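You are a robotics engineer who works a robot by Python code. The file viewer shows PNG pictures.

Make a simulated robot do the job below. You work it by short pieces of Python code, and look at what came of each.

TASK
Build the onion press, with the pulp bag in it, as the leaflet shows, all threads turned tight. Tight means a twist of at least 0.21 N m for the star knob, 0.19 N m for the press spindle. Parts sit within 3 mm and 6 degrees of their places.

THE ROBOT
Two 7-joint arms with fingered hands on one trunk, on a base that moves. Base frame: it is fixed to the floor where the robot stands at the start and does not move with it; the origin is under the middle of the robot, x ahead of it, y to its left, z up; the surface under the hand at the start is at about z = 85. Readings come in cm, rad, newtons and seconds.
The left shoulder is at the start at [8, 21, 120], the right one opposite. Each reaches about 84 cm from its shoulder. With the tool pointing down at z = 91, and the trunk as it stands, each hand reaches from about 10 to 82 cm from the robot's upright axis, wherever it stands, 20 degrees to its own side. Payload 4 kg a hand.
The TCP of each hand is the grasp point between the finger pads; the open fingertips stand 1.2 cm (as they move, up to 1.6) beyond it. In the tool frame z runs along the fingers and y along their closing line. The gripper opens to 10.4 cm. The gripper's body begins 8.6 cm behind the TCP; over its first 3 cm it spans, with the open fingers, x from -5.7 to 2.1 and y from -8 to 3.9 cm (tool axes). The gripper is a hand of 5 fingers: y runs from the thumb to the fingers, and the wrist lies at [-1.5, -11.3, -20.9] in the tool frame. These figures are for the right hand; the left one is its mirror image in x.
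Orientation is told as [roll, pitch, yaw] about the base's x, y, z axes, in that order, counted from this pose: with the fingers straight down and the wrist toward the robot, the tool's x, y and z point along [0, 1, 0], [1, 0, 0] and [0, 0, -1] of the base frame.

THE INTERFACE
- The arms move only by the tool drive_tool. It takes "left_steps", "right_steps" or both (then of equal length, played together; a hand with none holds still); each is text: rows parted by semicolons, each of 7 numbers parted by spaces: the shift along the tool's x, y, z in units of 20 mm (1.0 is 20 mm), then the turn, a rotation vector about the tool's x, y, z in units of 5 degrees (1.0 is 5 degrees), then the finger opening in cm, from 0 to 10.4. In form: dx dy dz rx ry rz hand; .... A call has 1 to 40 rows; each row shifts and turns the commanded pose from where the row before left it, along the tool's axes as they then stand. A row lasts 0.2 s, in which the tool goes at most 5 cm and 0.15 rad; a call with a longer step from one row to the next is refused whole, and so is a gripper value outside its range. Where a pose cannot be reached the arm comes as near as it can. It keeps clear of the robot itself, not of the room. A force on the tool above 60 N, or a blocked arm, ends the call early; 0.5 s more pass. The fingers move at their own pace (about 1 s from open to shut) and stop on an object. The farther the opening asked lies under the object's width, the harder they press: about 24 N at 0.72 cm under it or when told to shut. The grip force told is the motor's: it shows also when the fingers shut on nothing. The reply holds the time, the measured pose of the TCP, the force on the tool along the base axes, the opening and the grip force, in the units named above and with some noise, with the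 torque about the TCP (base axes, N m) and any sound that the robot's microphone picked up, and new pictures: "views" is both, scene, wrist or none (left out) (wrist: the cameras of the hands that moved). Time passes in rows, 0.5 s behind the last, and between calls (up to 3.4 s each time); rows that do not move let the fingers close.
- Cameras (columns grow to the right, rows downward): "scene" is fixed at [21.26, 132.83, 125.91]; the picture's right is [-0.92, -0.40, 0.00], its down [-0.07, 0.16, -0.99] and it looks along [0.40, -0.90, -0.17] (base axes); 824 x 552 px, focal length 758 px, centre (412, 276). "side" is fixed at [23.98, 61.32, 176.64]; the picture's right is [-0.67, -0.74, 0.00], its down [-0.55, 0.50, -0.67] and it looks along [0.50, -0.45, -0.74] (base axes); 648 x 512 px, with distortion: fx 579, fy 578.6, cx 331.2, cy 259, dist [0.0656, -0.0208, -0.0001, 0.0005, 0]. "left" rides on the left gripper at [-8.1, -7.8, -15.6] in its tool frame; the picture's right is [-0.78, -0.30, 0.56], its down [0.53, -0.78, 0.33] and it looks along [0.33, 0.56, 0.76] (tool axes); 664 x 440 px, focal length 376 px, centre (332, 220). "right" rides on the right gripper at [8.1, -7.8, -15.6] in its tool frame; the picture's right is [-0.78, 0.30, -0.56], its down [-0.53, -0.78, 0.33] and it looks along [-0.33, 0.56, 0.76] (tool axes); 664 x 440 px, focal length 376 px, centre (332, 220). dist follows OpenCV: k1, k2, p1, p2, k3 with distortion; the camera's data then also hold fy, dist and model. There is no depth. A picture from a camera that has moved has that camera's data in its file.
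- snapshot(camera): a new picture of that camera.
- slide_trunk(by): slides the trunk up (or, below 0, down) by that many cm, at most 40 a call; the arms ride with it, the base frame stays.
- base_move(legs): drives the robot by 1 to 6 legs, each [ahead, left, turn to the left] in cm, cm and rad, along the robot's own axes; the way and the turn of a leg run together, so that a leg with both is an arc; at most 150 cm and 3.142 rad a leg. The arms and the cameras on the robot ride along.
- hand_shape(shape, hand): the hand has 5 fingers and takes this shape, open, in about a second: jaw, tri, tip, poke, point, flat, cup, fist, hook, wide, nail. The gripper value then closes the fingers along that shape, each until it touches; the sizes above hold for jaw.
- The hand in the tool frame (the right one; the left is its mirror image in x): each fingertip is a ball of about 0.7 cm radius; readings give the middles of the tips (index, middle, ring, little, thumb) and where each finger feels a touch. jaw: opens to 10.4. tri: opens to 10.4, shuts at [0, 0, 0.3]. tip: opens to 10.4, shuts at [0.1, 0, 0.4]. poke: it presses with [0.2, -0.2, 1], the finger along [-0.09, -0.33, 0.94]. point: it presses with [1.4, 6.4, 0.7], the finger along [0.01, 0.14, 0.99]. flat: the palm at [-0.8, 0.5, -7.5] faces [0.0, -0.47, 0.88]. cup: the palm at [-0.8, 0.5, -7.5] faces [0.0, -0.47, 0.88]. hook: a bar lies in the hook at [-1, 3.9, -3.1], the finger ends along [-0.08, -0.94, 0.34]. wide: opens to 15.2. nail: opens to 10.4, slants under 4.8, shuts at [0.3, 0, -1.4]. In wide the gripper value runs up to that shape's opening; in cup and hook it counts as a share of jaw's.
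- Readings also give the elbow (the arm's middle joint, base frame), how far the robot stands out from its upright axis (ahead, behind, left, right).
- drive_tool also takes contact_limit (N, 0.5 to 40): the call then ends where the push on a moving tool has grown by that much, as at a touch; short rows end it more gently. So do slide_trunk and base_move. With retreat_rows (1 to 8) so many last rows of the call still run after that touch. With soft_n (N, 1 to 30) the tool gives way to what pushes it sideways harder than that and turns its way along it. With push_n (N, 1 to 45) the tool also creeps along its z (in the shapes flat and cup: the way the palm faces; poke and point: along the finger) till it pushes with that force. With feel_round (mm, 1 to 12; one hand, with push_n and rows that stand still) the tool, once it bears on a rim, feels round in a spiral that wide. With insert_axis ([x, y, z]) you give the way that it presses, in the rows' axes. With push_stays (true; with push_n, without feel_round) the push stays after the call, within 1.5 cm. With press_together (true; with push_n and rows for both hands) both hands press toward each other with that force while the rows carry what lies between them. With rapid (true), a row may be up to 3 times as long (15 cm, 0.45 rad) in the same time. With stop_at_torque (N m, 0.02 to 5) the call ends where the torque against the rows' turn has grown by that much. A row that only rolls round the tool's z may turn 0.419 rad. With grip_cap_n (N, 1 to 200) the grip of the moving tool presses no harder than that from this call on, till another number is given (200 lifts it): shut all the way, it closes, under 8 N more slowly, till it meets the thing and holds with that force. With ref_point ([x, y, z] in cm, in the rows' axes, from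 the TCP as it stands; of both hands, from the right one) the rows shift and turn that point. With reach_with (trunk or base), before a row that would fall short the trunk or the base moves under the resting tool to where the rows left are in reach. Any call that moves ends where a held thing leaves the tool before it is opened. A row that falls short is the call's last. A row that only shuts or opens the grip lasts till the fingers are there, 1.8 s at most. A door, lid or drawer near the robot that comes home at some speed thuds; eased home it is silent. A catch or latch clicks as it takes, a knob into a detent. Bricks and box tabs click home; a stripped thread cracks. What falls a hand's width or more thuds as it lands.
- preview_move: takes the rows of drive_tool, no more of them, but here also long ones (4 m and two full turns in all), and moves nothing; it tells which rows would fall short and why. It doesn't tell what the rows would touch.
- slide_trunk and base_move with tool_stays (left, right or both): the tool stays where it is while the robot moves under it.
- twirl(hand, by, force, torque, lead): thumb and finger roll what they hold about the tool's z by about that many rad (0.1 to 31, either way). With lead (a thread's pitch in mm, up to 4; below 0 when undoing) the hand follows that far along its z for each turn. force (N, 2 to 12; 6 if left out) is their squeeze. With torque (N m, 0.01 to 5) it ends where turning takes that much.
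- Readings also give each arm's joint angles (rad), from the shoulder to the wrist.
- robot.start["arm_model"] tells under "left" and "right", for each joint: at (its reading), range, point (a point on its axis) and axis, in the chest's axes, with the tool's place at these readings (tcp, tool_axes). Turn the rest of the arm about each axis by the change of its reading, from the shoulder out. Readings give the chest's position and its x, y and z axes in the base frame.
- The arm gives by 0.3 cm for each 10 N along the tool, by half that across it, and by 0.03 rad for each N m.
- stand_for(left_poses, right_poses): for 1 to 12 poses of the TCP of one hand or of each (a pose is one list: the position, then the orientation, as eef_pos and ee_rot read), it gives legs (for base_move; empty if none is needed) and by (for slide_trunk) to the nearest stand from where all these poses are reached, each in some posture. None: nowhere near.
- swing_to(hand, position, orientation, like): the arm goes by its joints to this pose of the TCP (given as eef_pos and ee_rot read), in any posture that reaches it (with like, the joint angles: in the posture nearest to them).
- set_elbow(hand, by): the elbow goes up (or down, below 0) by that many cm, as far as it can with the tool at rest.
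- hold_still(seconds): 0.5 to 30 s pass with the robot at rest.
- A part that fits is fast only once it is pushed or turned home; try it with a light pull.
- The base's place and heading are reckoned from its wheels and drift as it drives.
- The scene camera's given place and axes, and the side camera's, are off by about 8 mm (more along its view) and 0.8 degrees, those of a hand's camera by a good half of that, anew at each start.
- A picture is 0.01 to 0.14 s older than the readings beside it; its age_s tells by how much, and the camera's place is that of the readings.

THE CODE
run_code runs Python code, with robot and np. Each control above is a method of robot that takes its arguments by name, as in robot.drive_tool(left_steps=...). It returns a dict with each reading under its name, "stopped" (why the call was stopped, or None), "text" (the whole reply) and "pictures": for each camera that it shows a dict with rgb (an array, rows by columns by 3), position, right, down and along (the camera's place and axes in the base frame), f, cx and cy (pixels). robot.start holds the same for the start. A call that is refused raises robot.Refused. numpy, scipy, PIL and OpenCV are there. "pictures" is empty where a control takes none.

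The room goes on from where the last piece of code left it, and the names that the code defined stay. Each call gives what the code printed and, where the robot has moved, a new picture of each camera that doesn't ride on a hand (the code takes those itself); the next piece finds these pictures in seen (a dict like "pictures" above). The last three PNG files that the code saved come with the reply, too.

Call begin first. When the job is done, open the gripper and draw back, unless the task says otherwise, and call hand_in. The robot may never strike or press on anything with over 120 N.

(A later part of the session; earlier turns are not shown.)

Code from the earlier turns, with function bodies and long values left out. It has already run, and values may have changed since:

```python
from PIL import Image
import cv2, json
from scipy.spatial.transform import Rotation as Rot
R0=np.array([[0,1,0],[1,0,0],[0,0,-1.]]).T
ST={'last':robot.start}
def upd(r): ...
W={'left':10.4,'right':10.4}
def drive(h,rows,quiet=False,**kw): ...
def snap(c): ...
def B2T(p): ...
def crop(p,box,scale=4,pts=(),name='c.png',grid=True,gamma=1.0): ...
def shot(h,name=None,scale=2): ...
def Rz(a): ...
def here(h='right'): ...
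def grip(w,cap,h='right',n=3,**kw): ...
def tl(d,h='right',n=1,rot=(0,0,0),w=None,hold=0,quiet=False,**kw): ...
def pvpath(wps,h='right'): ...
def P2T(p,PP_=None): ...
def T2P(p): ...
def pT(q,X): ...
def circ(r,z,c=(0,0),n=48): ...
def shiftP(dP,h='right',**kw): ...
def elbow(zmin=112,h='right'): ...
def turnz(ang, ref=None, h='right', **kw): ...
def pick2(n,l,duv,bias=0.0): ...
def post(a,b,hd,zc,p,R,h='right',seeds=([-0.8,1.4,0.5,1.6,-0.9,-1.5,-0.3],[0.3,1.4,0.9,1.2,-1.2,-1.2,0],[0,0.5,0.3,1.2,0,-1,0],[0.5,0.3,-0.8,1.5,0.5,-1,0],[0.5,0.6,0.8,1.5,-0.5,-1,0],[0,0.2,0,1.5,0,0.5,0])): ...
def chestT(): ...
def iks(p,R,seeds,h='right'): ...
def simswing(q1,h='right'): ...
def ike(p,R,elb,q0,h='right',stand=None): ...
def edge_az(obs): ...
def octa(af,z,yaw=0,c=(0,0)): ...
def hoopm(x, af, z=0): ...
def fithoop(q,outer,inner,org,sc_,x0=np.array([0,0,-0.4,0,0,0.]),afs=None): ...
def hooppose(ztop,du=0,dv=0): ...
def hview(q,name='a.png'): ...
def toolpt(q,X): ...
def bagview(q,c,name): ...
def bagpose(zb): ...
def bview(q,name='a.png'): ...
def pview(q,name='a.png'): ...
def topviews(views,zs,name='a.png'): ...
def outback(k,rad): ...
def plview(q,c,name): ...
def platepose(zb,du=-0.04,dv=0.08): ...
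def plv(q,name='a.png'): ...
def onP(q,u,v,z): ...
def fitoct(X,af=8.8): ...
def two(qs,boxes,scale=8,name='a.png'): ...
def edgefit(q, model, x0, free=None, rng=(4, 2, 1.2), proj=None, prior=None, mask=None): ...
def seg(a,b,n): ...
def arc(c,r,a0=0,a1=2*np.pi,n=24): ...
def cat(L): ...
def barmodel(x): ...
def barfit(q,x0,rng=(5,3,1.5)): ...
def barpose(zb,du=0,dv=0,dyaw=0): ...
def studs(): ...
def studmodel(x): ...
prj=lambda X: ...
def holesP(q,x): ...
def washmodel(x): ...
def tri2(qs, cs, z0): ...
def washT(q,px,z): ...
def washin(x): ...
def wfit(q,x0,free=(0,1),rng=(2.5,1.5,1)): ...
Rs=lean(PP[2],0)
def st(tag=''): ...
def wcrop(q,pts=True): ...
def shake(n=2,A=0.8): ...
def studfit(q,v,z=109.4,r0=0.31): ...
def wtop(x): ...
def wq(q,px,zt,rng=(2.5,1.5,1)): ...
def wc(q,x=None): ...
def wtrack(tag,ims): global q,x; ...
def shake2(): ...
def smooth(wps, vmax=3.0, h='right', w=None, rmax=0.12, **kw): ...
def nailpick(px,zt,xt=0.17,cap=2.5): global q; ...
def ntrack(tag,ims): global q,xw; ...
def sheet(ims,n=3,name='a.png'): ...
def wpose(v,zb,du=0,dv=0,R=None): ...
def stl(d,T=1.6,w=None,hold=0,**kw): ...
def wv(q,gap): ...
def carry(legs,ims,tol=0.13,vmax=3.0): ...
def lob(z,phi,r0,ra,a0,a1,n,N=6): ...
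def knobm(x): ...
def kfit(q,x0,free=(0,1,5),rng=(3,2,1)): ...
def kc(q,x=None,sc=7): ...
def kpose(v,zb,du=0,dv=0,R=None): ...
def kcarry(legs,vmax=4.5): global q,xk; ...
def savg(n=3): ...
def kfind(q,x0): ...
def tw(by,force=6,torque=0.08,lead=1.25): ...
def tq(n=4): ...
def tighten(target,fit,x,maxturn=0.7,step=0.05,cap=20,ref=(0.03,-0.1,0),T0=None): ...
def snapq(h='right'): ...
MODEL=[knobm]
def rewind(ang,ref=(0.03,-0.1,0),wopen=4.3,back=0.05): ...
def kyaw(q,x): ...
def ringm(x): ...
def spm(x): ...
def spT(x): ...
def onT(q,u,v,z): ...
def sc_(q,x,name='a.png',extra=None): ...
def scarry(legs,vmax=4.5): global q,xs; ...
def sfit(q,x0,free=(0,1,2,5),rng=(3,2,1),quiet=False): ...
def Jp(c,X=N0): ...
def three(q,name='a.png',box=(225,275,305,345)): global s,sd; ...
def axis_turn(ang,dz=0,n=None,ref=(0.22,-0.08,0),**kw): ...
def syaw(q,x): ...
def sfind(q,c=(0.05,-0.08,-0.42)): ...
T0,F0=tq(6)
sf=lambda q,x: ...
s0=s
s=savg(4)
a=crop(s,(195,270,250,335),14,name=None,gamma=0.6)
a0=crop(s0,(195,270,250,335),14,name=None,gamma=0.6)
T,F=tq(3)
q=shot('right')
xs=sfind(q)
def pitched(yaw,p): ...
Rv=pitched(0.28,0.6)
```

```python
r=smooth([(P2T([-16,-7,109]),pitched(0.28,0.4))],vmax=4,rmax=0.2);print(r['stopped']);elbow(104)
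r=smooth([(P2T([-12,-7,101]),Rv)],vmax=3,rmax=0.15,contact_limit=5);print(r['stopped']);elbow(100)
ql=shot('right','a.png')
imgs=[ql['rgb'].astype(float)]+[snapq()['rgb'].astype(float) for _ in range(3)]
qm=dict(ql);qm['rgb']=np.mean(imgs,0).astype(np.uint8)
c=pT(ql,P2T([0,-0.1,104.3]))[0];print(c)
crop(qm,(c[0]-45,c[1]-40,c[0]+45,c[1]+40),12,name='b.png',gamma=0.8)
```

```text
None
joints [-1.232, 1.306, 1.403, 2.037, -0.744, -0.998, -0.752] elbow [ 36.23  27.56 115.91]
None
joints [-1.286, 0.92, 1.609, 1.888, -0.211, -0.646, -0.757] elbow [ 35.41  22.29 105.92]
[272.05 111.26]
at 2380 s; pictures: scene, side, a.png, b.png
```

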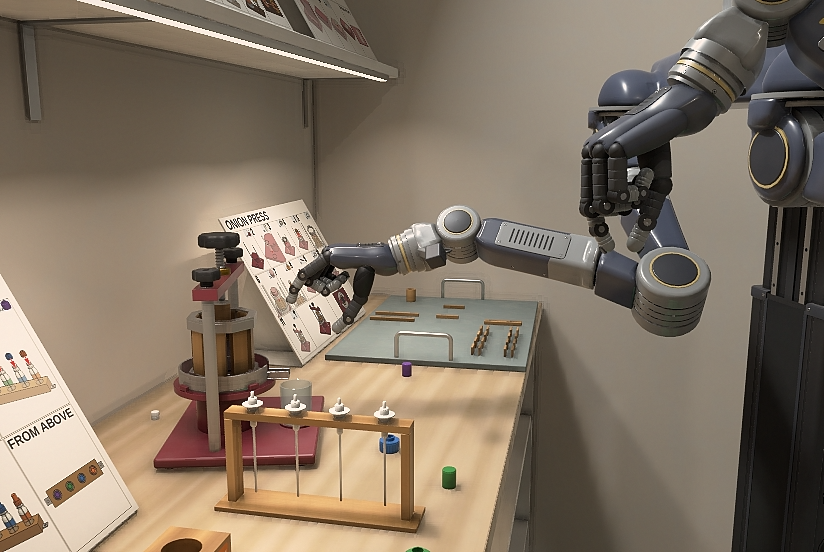

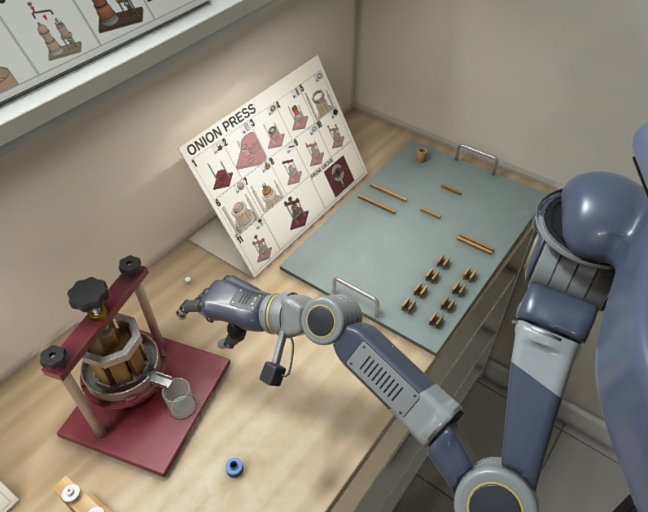

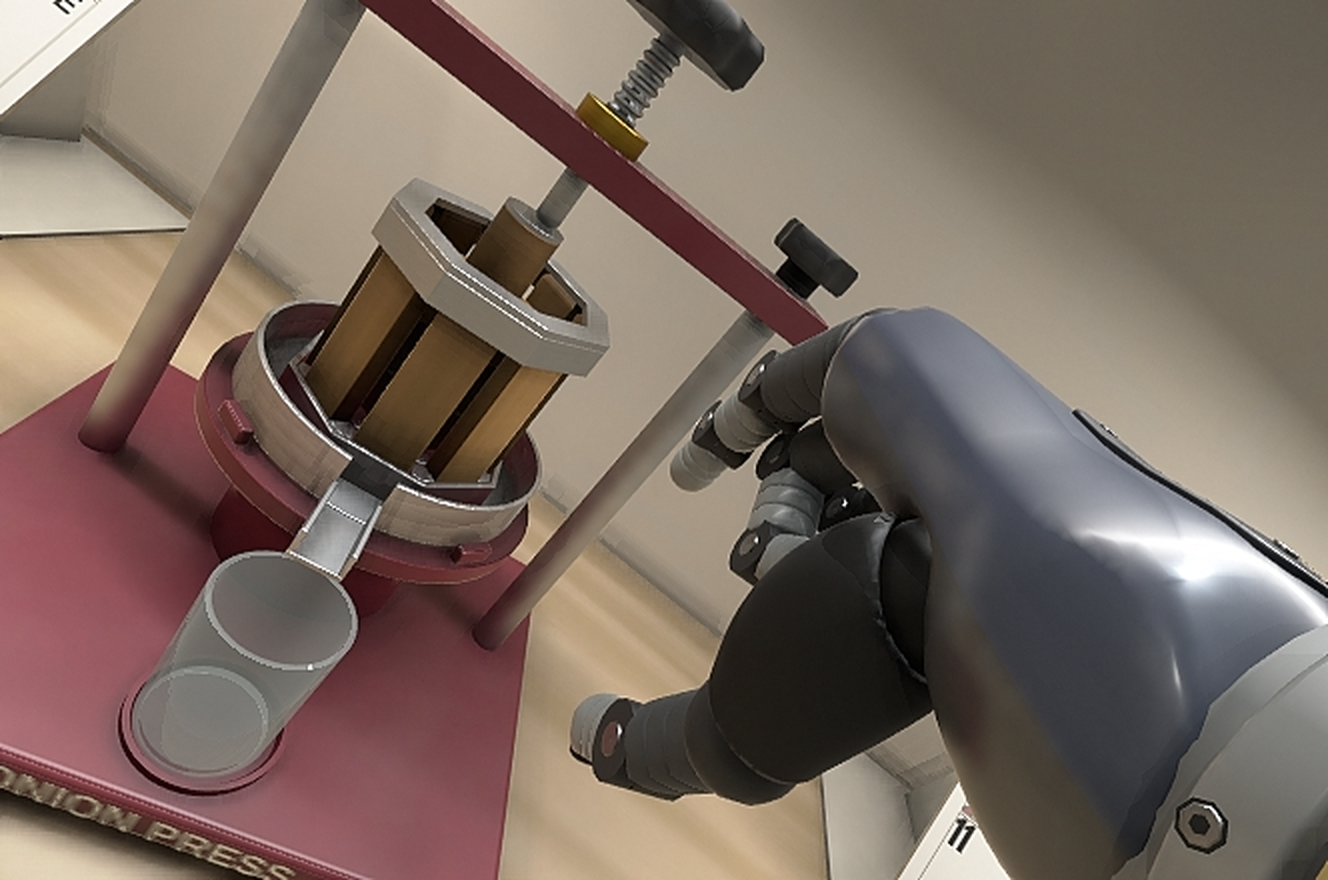

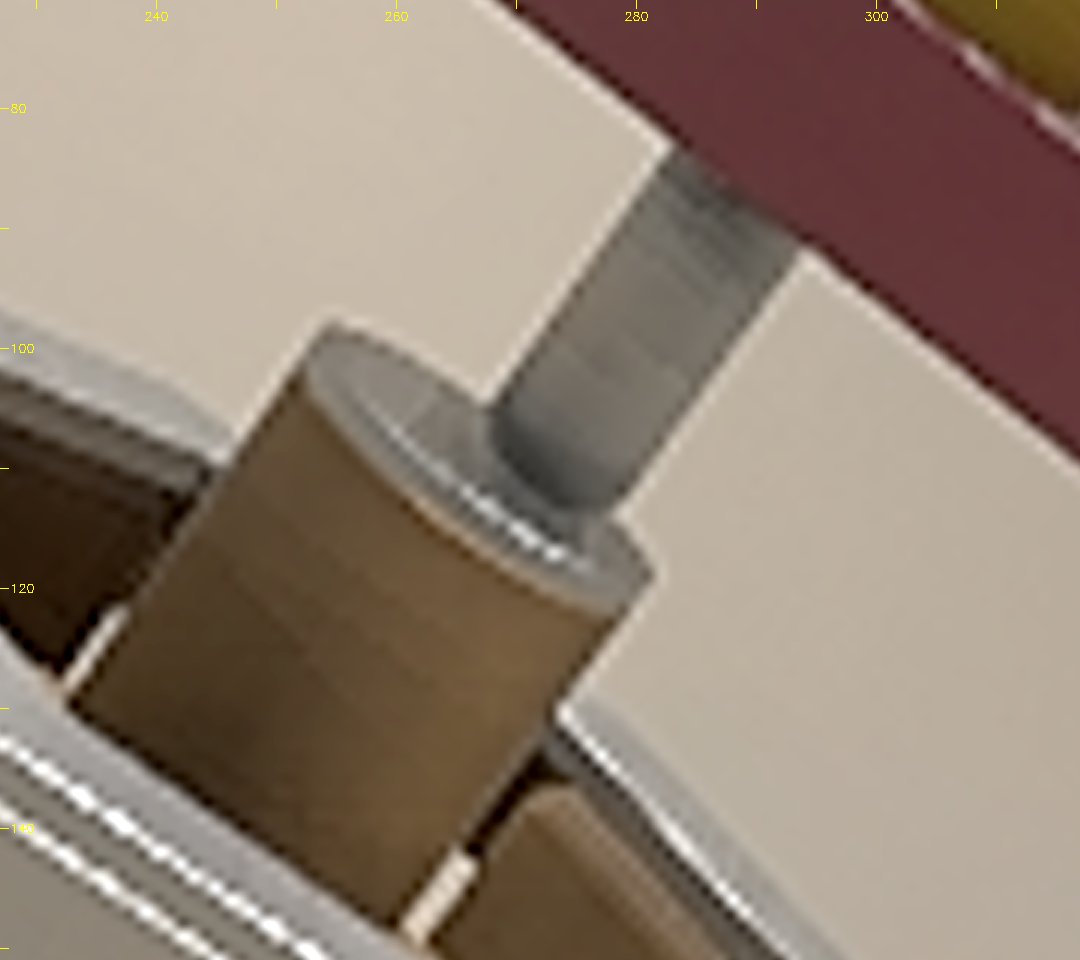

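```python
def vplane(q,vr=(11,-11),zr=(114,86),ppc=50,u0=0,ax=(0,1,0)):
    vs=np.arange(vr[0],vr[1],-1/ppc);zs=np.arange(zr[0],zr[1],-1/ppc);V,Z=np.meshgrid(vs,zs);ax=np.array(ax,float);nn=np.array([ax[1],-ax[0],0])
    X=V.ravel()[:,None]*ax+u0*nn+Z.ravel()[:,None]*[0,0,1]
    uv=pT(q,P2T(X)).astype(np.float32)
    return cv2.remap(q['rgb'],uv[:,0].reshape(V.shape),uv[:,1].reshape(V.shape),cv2.INTER_CUBIC),vs,zs
im,vs,zs=vplane(qm,ppc=45)
im2=(255*(im/255.)**0.75).astype(np.uint8).copy()
for v in range(-10,11):
    x=int(round((11-v)*45));cv2.line(im2,(x,0),(x,10),(255,255,0),1);cv2.putText(im2,str(v),(x-6,24),0,0.4,(255,255,0),1)
for z in range(87,114):
    y=int(round((114-z)*45));cv2.line(im2,(0,y),(10,y),(255,255,0),1);cv2.putText(im2,str(z),(12,y+4),0,0.4,(255,255,0),1)
Image.fromarray(im2).save('a.png')
def edge(im,vs,zs,z,v,w=0.35,dz=0.25):
    rows=(zs<z+dz)&(zs>z-dz);p=im[rows].astype(float).mean(0);g=np.linalg.norm(np.gradient(p,axis=0),axis=1);m=np.where(abs(vs-v)<w)[0];k=m[g[m].argmax()]
    kk=np.arange(k-3,k+4);return float((vs[kk]*g[kk]).sum()/g[kk].sum())
def cyl(im,vs,zs,z,c,r,w=0.35,dz=0.25):
    a,b=edge(im,vs,zs,z,c+r,w,dz),edge(im,vs,zs,z,c-r,w,dz);return round((a+b)/2,3),round((a-b)/2,3)
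for z in (88,90,94,97,100,103,105.3):
    print(z,'L',cyl(im,vs,zs,z,8.8,0.75,0.45),'R',cyl(im,vs,zs,z,-8.95,0.75,0.45))
print('pin',cyl(im,vs,zs,105.3,-0.1,0.43),'nut',cyl(im,vs,zs,108.2,-0.1,1.27,dz=0.12),'post',cyl(im,vs,zs,103.7,0.2,1.07,dz=0.15))
```

```text
88 L (8.823, 0.777) R (-8.817, 0.802)
90 L (8.822, 0.778) R (-8.798, 0.787)
94 L (8.815, 0.767) R (-8.774, 0.758)
97 L (8.821, 0.776) R (-8.802, 0.786)
100 L (8.814, 0.768) R (-8.803, 0.788)
103 L (8.814, 0.77) R (-8.8, 0.786)
105.3 L (8.814, 0.767) R (-8.946, 0.926)
pin (-0.076, 0.476) nut (-0.073, 1.291) post (0.234, 1.188)
at 2380 s; pictures: a.png
```

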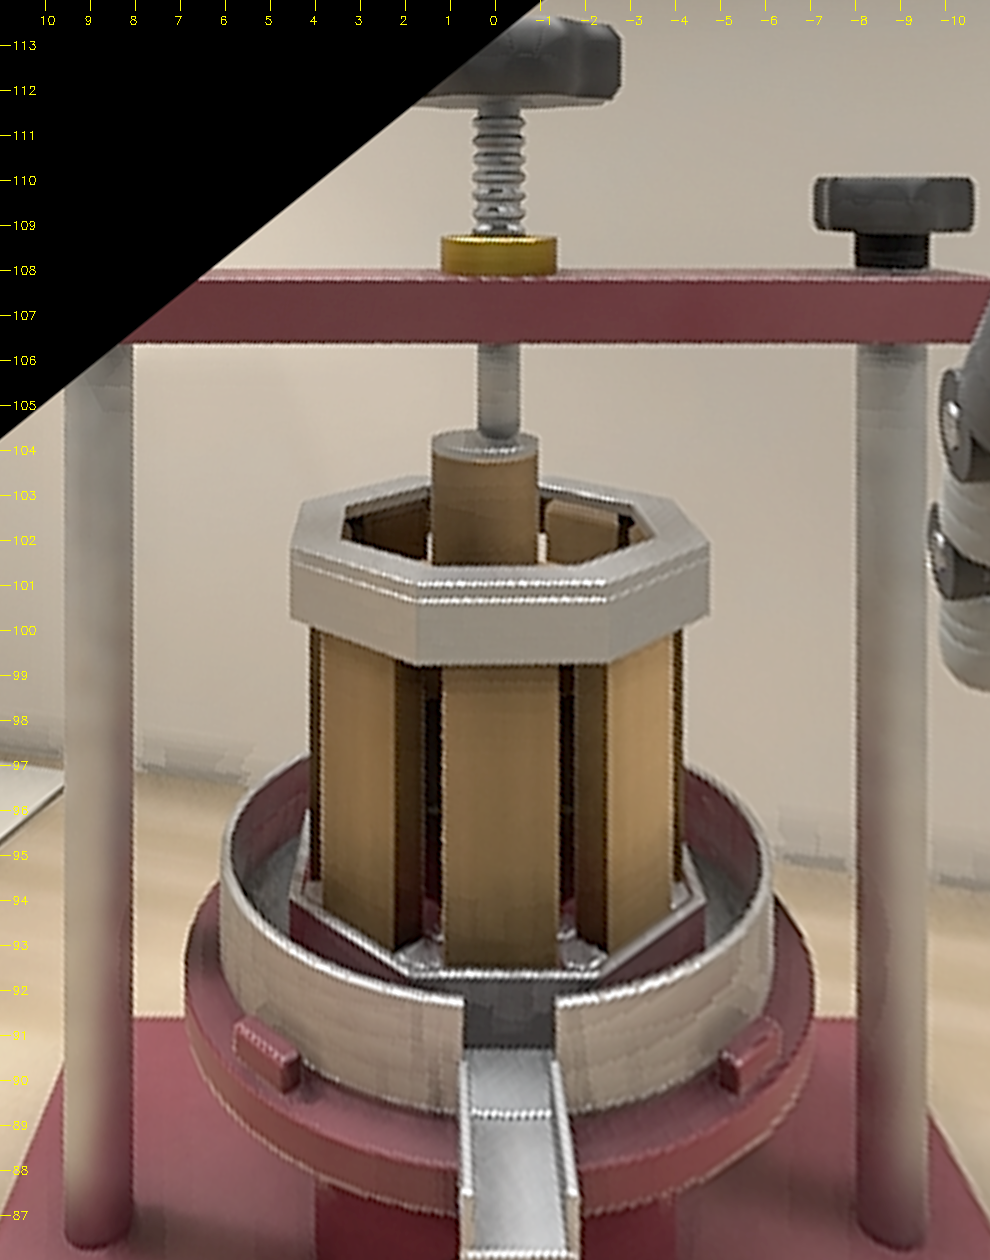

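```python
s=savg(8)
o=T2P(B2T(np.array(s['position'])));print('scene cam in P',o, 'u per v',o[0]/o[1])
ims,us,zs2=vplane(s,vr=(8,-8),zr=(114,88),ppc=45,ax=(1,0,0))
im2=(255*(ims/255.)**0.75).astype(np.uint8).copy()
for v in range(-7,8):
    x=int(round((8-v)*45));cv2.line(im2,(x,0),(x,10),(255,255,0),1);cv2.putText(im2,str(v),(x-6,24),0,0.4,(255,255,0),1)
for z in range(89,114):
    y=int(round((114-z)*45));cv2.line(im2,(0,y),(10,y),(255,255,0),1);cv2.putText(im2,str(z),(12,y+4),0,0.4,(255,255,0),1)
Image.fromarray(im2).save('a.png')
for z in (104.0,103.7,103.3,103,102.5,102): print(z,cyl(im,vs,zs,z,0.2,1.17,w=0.25,dz=0.12))
```

```text
scene cam in P [-18.6  101.24 125.86] u per v -0.18368771231001602
104.0 (0.233, 1.19)
103.7 (0.234, 1.187)
103.3 (0.233, 1.19)
103 (0.237, 1.213)
102.5 (0.175, 1.266)
102 (0.189, 1.311)
at 2380 s; pictures: a.png
```

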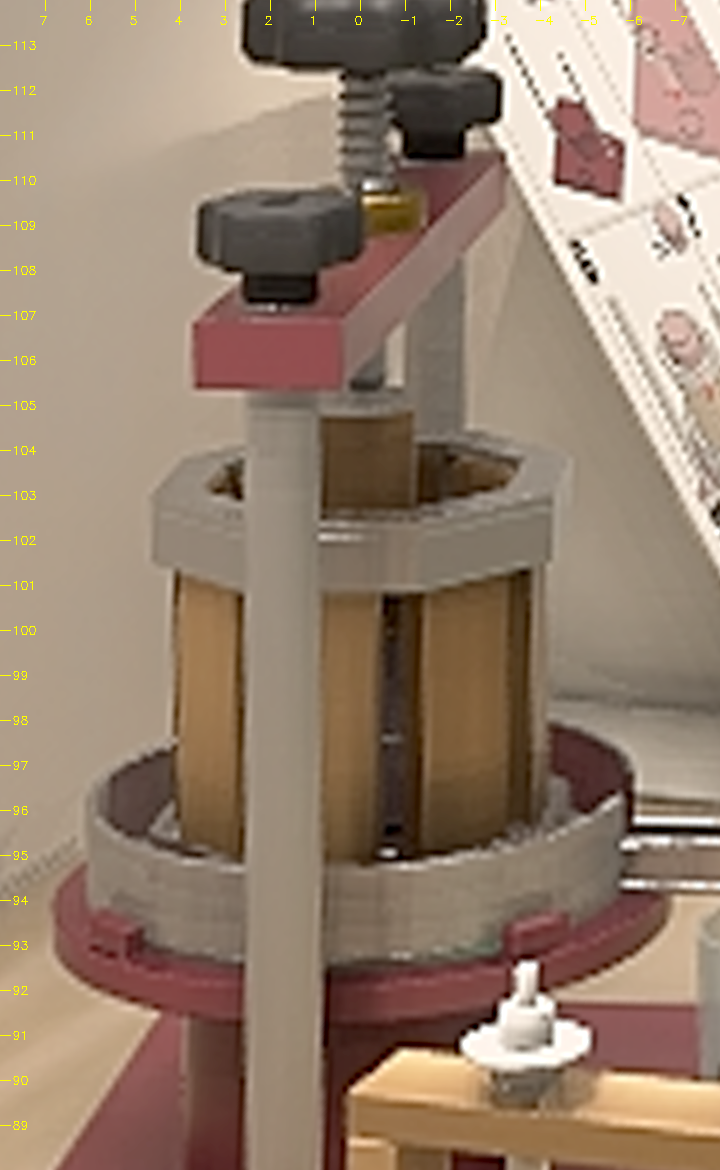

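```python
Rn=pitched(0.28,0.8)
r=smooth([(P2T([-17,-3,103]),Rn)],vmax=3,rmax=0.15);print(r['stopped'])
r=upd(robot.hand_shape(shape='point',hand='right'));W['right']=min(10.4,max(0,r['right_width']));print(r['right_width'],r['right_fingertips'],r['stopped'])
elbow(100)
q=shot('right','a.png');s=savg(2);crop(s,(170,200,480,400),4,name='b.png',gamma=0.8)
ft=np.array(ST['last']['right_fingertips']);print([toolpt(q,f).round(1).tolist() for f in ft])
```

```text
None
0.01 [[1.43, 6.42, -0.06], [-0.98, -0.78, -5.23], [-2.46, -1.1, -5.67], [-3.83, -1.08, -6.0], [1.82, 3.33, -2.58]] None
joints [-1.703, 0.826, 1.796, 1.997, -0.113, -0.325, -0.689] elbow [ 27.15  17.07 103.98]
[[-12.6, -1.8, 107.5], [-21.6, -4.2, 106.3], [-22.2, -5.6, 106.5], [-22.5, -6.9, 106.8], [-16.8, -1.3, 107.0]]
at 2386 s; pictures: scene, side, a.png, b.png
```

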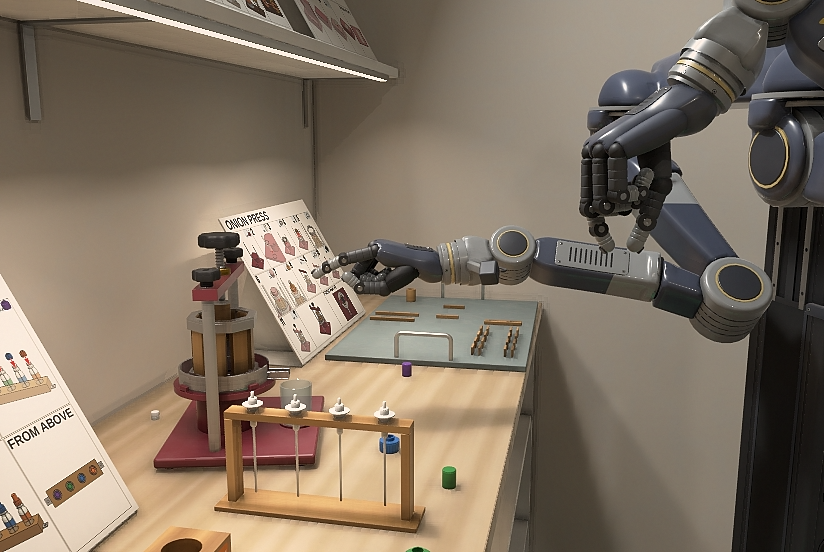

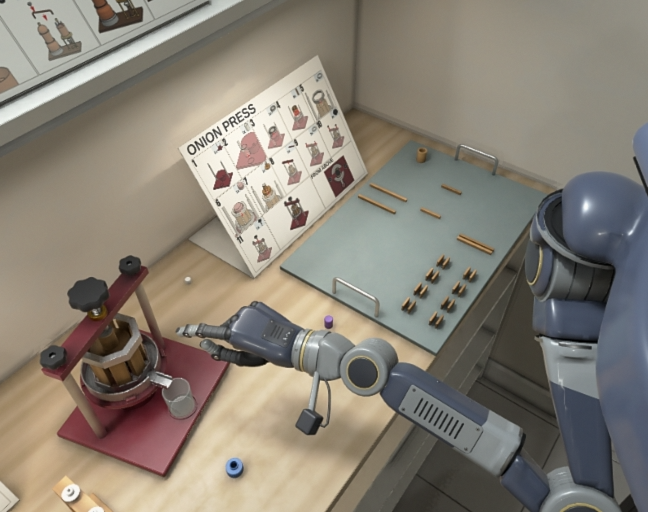

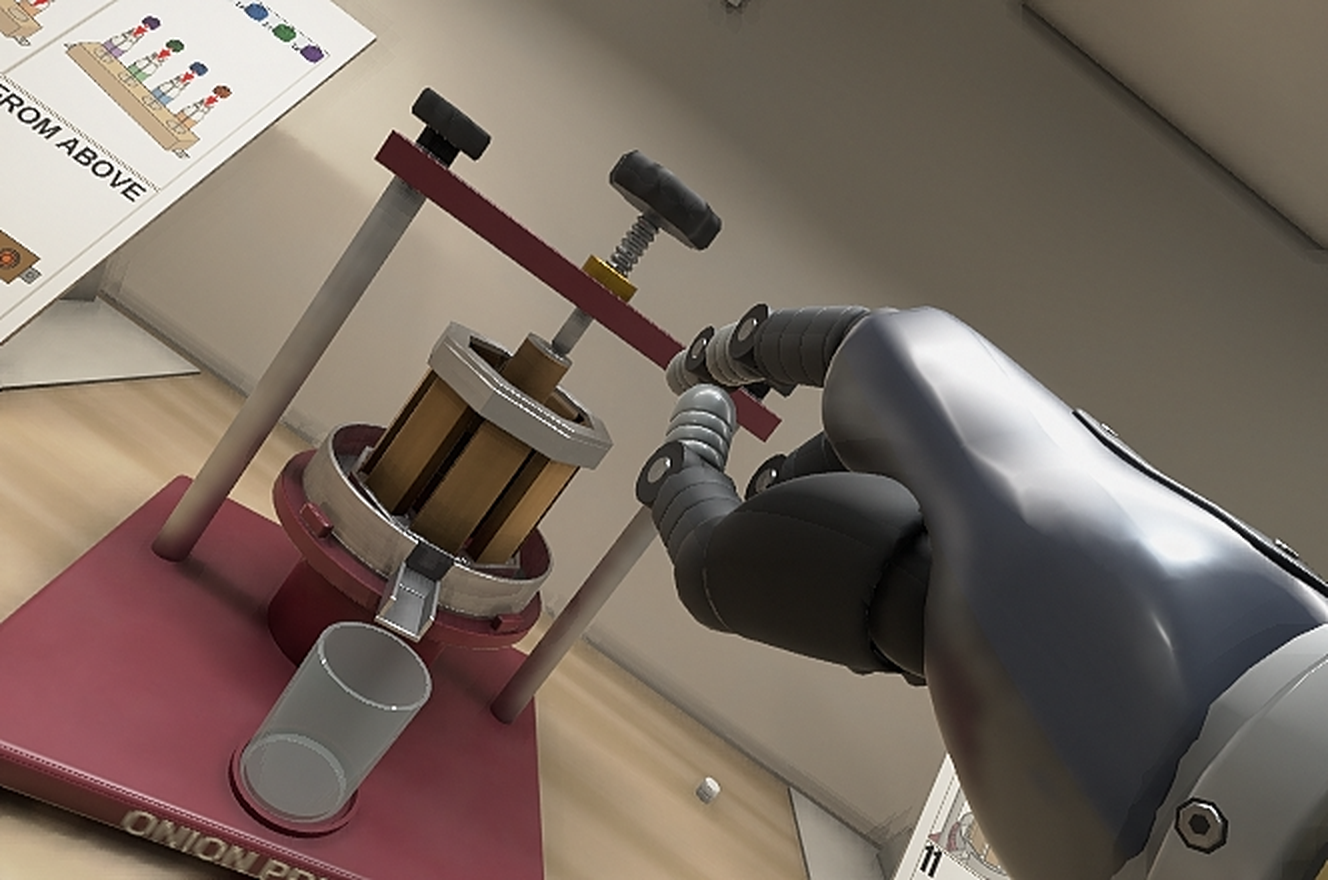

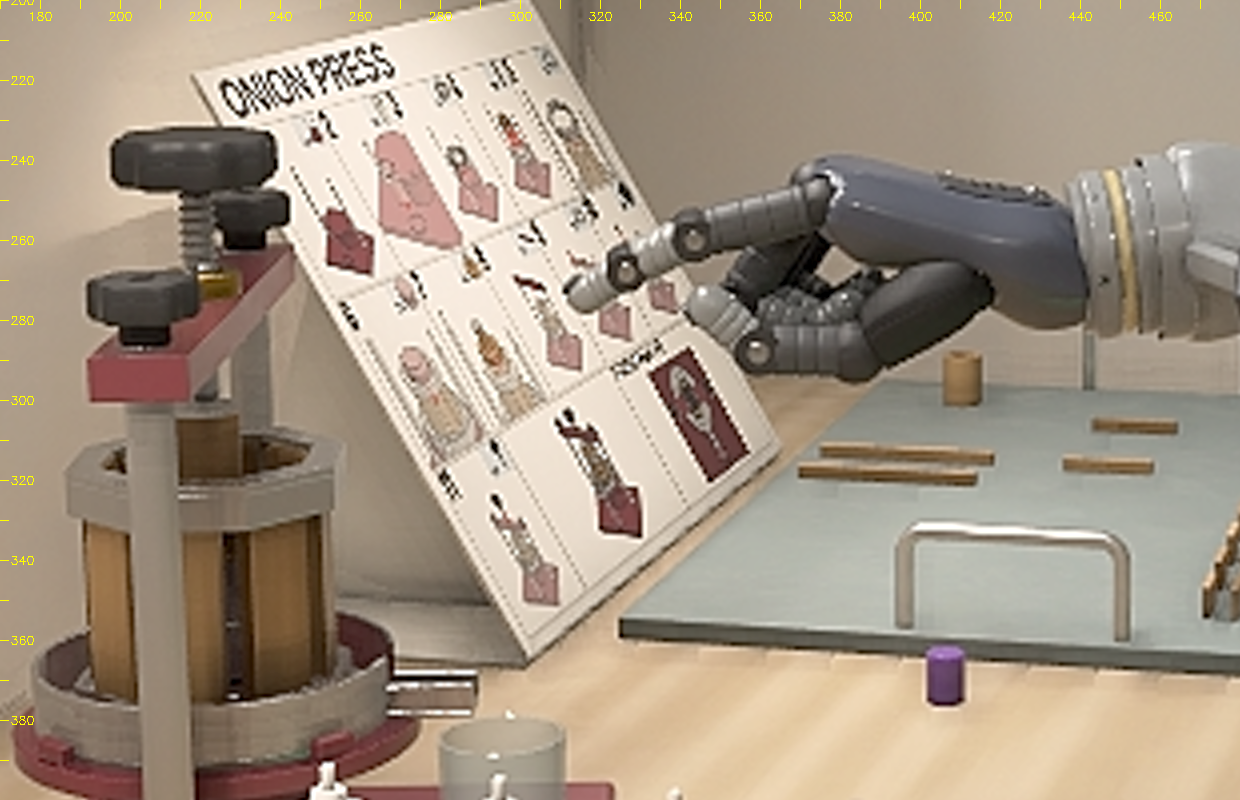

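```python
Rn=pitched(0.28,0.55);FT=np.array([1.42,6.42,-0.03])
def tipat(P_): return P2T(P_)-Rn@FT
print(pvpath([(tipat([-5,2.8,104.5]),Rn),(tipat([-0.3,2.8,103.4]),Rn),(tipat([-0.3,1.7,103.4]),Rn)],'right'))
r=smooth([(tipat([-7,2.8,105.5]),Rn)],vmax=3,rmax=0.12);print(r['stopped'])
r=smooth([(tipat([-3.0,2.8,104.3]),Rn)],vmax=1.5,rmax=0.12,contact_limit=2.5);print(r['stopped'])
elbow(100)
q=shot('right','a.png');s=savg(3);crop(s,(175,230,345,380),7,name='b.png',gamma=0.8)
ft=np.array(ST['last']['right_fingertips']);print([toolpt(q,f).round(2).tolist() for f in ft])
```

```text
every row is in reach
True
None
None
joints [-1.243, 1.26, 1.674, 1.623, -0.531, -0.407, -0.792] elbow [ 35.8   26.89 114.79]
[[-3.06, 2.62, 104.08], [-12.03, 0.27, 105.31], [-12.52, -1.19, 105.81], [-12.79, -2.38, 106.03], [-7.23, 3.12, 104.71]]
at 2396 s; pictures: scene, side, a.png, b.png
```

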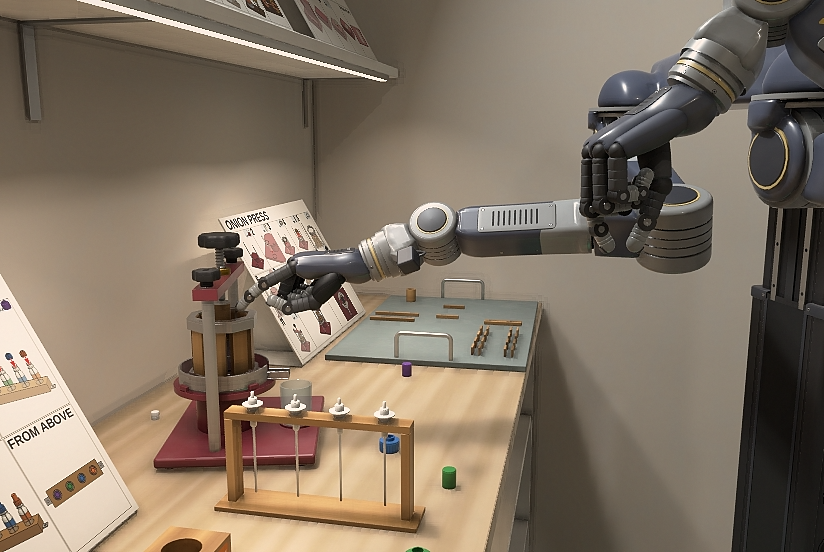

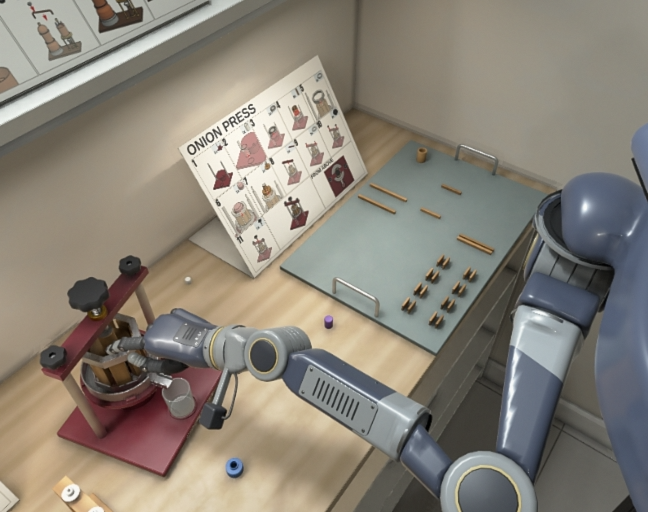

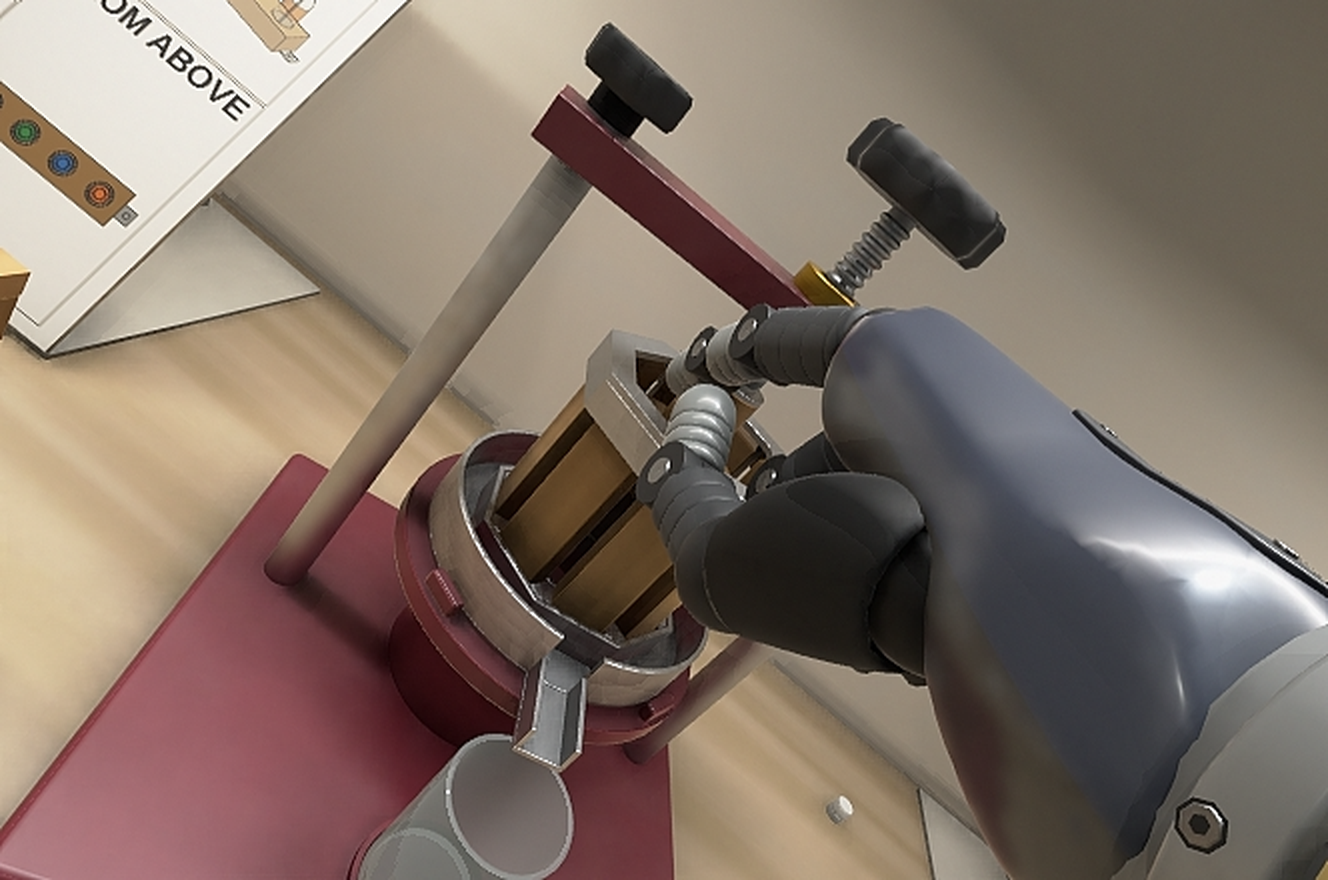

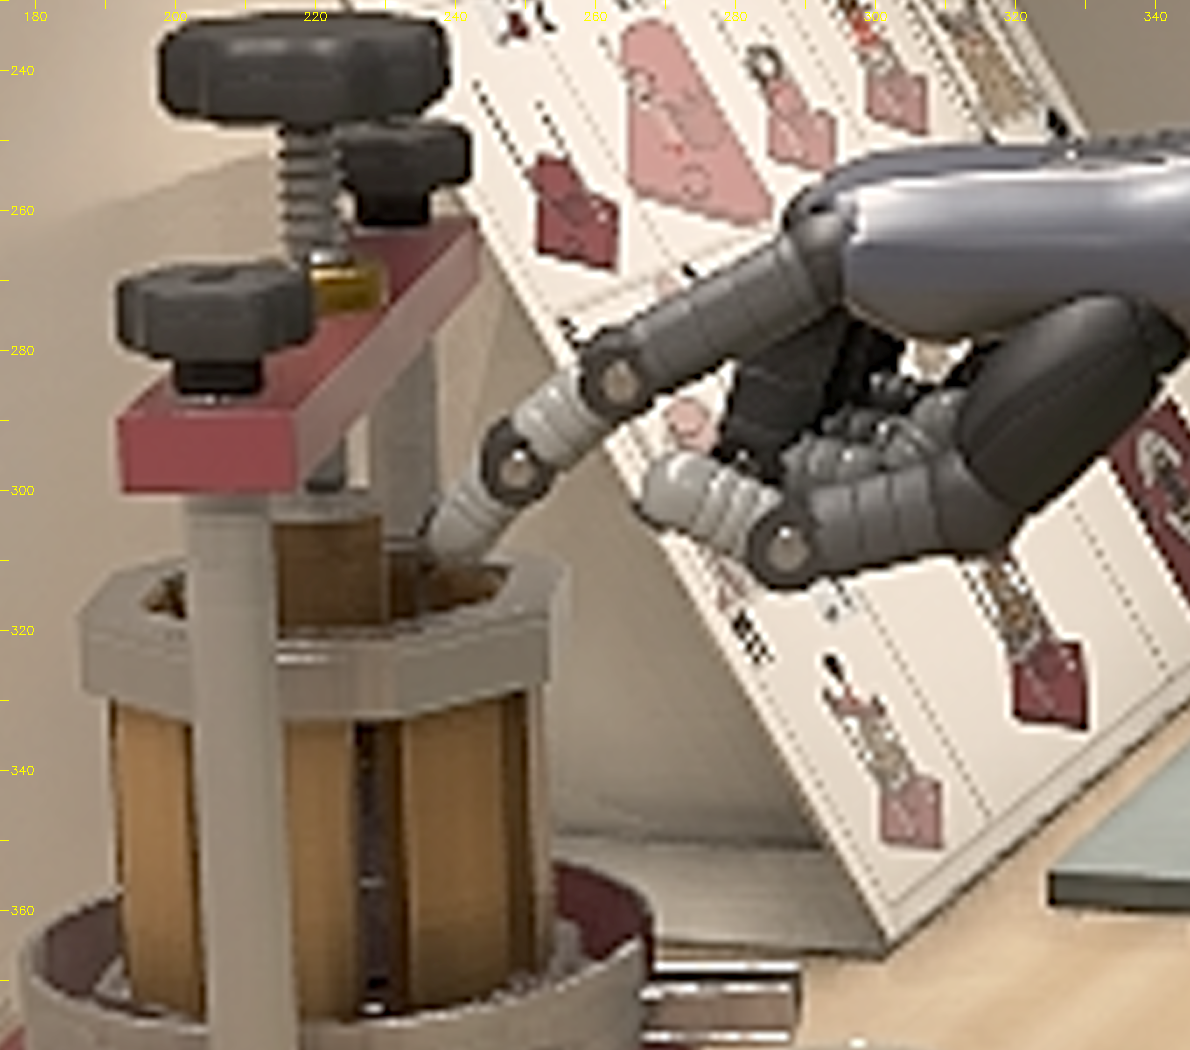

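```python
r=smooth([(tipat([-0.55,2.75,103.65]),Rn)],vmax=1.0,rmax=0.12,contact_limit=2.0);print(r['stopped'])
def avgq(n=3):
    q=shot('right');q=dict(q);q['rgb']=np.mean([q['rgb'].astype(float)]+[snapq()['rgb'].astype(float) for _ in range(n-1)],0).astype(np.uint8);return q
q=avgq();s=savg(3)
ft=np.array(ST['last']['right_fingertips']);print([toolpt(q,f).round(2).tolist() for f in ft],ST['last'].get('right_touch'))
a=crop(q,(315,150,415,260),8,pT(q,P2T(circ(1.18,104.2,(0,0.23),16))),name=None,gamma=0.7);b=crop(s,(190,240,300,350),8,name=None,gamma=0.8)
Image.fromarray(np.hstack([a,b])).save('a.png')
sd=snap('side');crop(sd,(70,290,170,390),8,name='b.png',gamma=0.7)
```

```text
None
[[-0.67, 2.39, 103.62], [-9.68, 0.11, 104.76], [-10.19, -1.35, 105.24], [-10.47, -2.54, 105.45], [-4.85, 2.93, 104.22]] None
at 2400 s; pictures: scene, side, a.png, b.png
```

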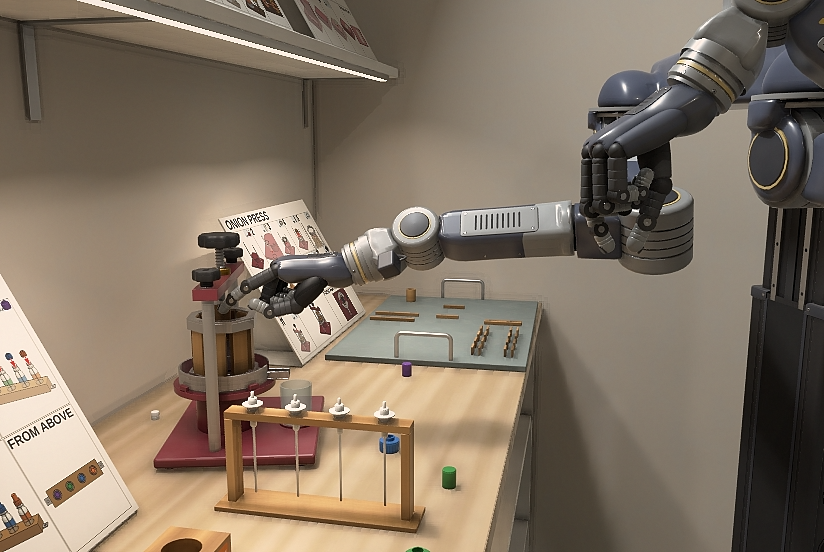

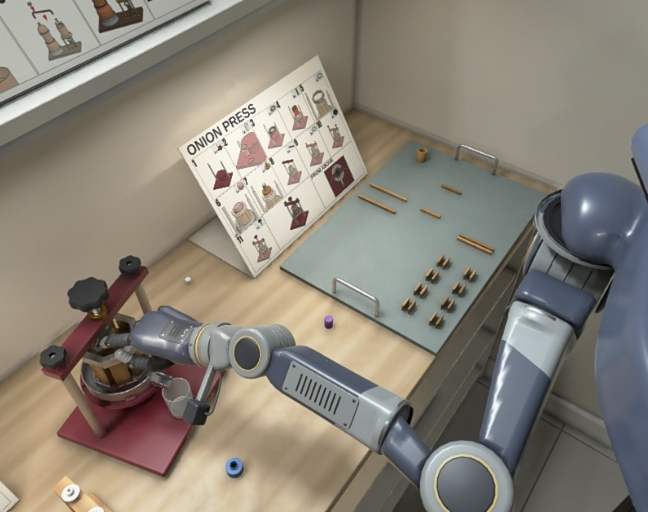

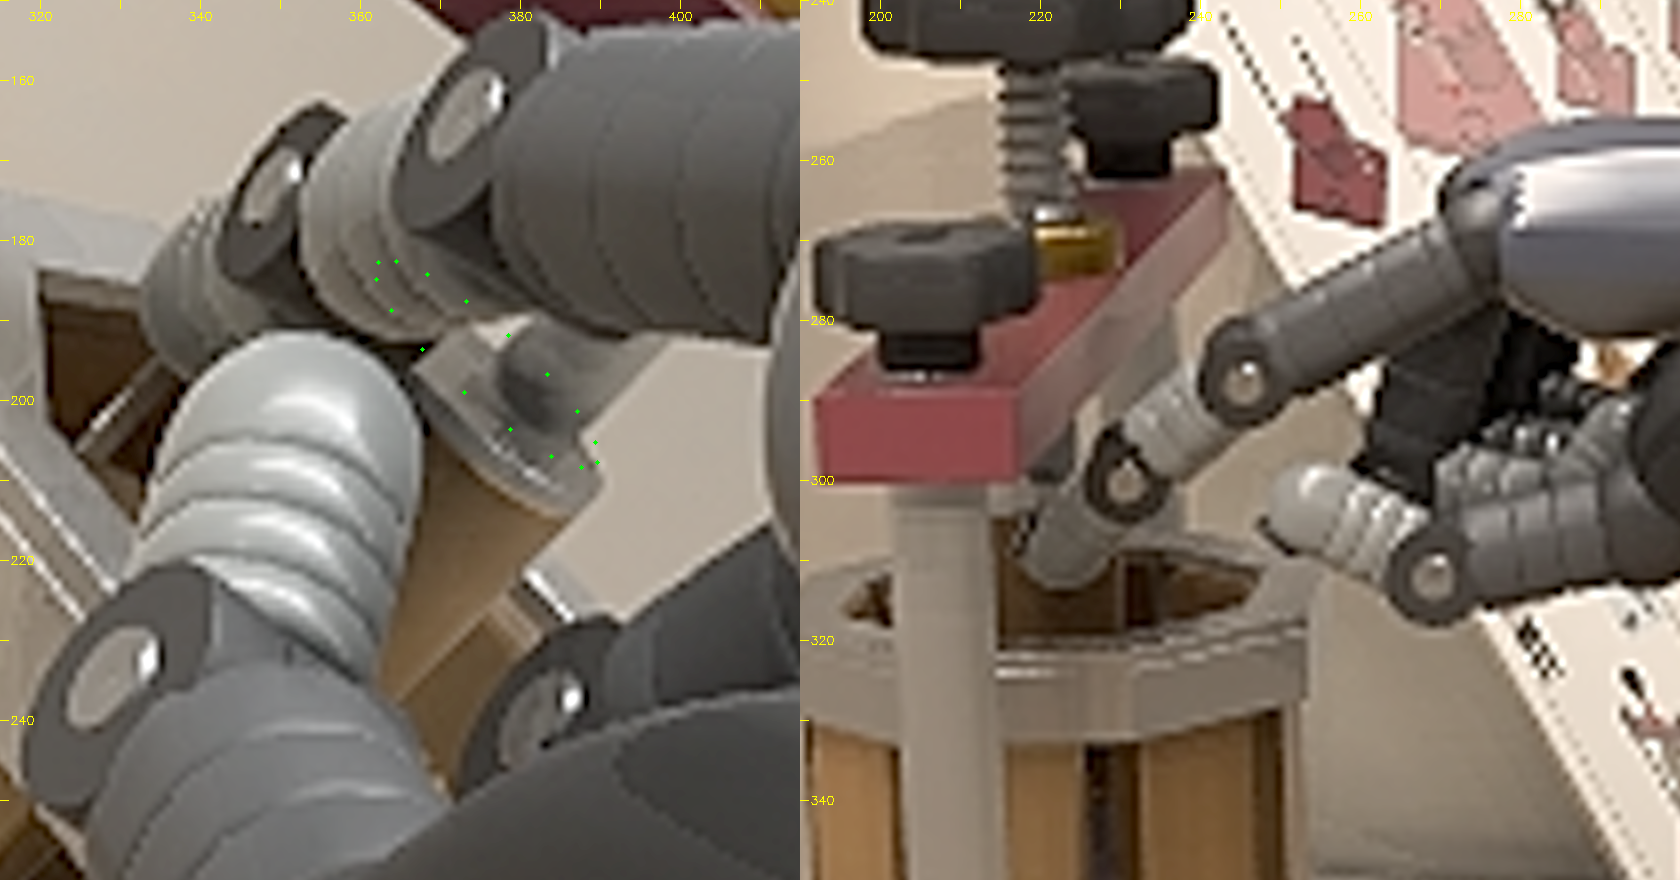

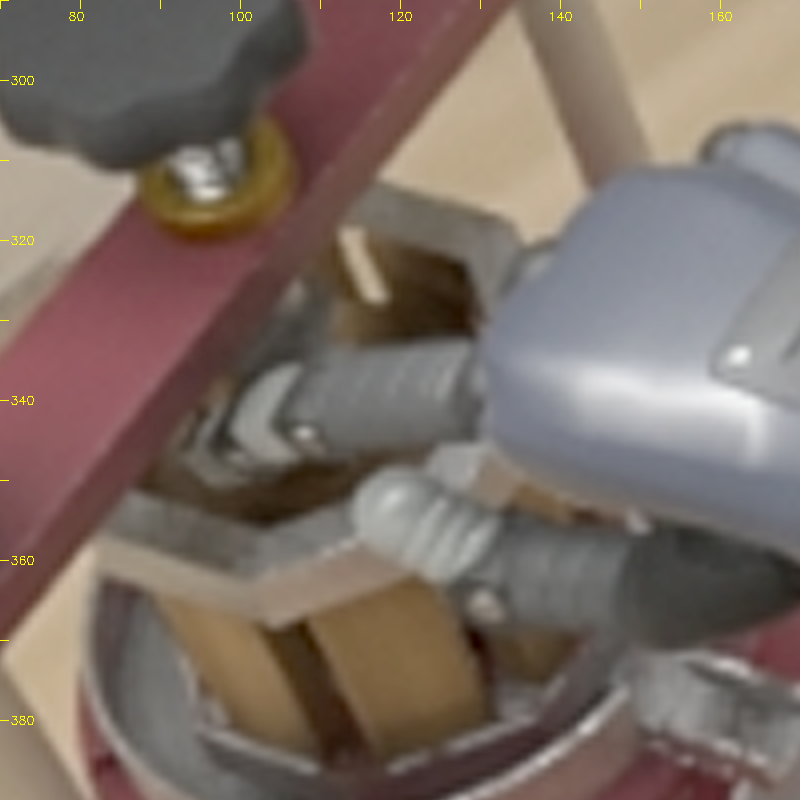

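```python
def postoff(q,show=None):
    im,vs,zs=vplane(q,vr=(1.5,-2.5),zr=(106,102),ppc=80)
    e_pin=edge(im,vs,zs,104.62,-0.62,w=0.28,dz=0.12)
    e1=edge(im,vs,zs,103.65,e_pin-0.58,w=0.33,dz=0.12);e2=edge(im,vs,zs,103.25,e_pin-0.58,w=0.33,dz=0.1)
    if show is not None: show.append((255*(im/255.)**0.7).astype(np.uint8))
    return round(e_pin,3),round(e_pin-e1,3),round(e_pin-e2,3)
shiftP([0.22,0,-0.22],n=3,hold=2,quiet=True)
T0,F0=tq(4);sh=[];q=avgq(2);print('start',postoff(q,sh));d0=postoff(q)[1];tot=0
for i in range(9):
    r=shiftP([0,-0.08,-0.01],n=2,hold=1,quiet=True);tot+=0.08
    T,F=tq(2);q=avgq(2);po=postoff(q,sh);print(round(tot,2),po,'F',(F-F0).round(1),'touch',ST['last'].get('right_touch'),toolpt(q,FT).round(2))
    if po[1]-d0>0.07 or np.linalg.norm(F-F0)>2: break
while len(sh)%5: sh.append(sh[0]*0)
Image.fromarray(np.vstack([np.hstack(sh[i:i+5]) for i in range(0,len(sh),5)])).save('a.png')
```

```text
start (-0.503, 0.495, 0.486)
0.08 (-0.69, 0.489, 0.484) F [0.4 0.1 0. ] touch None [ -0.48   2.62 103.57]
0.16 (-0.7, 0.489, 0.485) F [0.1 0.1 0.4] touch None [ -0.48   2.61 103.57]
0.24 (-0.636, 0.48, 0.478) F [-0.   0.3  0.5] touch None [ -0.33   2.45 103.61]
0.32 (-0.636, 0.486, 0.478) F [0.  0.  0.2] touch None [ -0.33   2.45 103.61]
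0.4 (-0.651, 0.476, 0.483) F [0.1 0.3 0.4] touch None [ -0.42   2.31 103.5 ]
0.48 (-0.674, 0.477, 0.474) F [0.  0.1 0.3] touch None [ -0.47   2.23 103.56]
0.56 (-0.603, 0.483, 0.45) F [0.3 0.2 0.6] touch None [ -0.28   2.13 103.59]
0.64 (-0.712, 0.485, 0.477) F [-0.  -0.1  0.1] touch None [ -0.35   2.   103.54]
0.72 (-0.741, 0.522, 0.523) F [ 0.2 -0.1  0.2] touch None [ -0.32   1.89 103.69]
at 2424 s; pictures: scene, side, a.png
```

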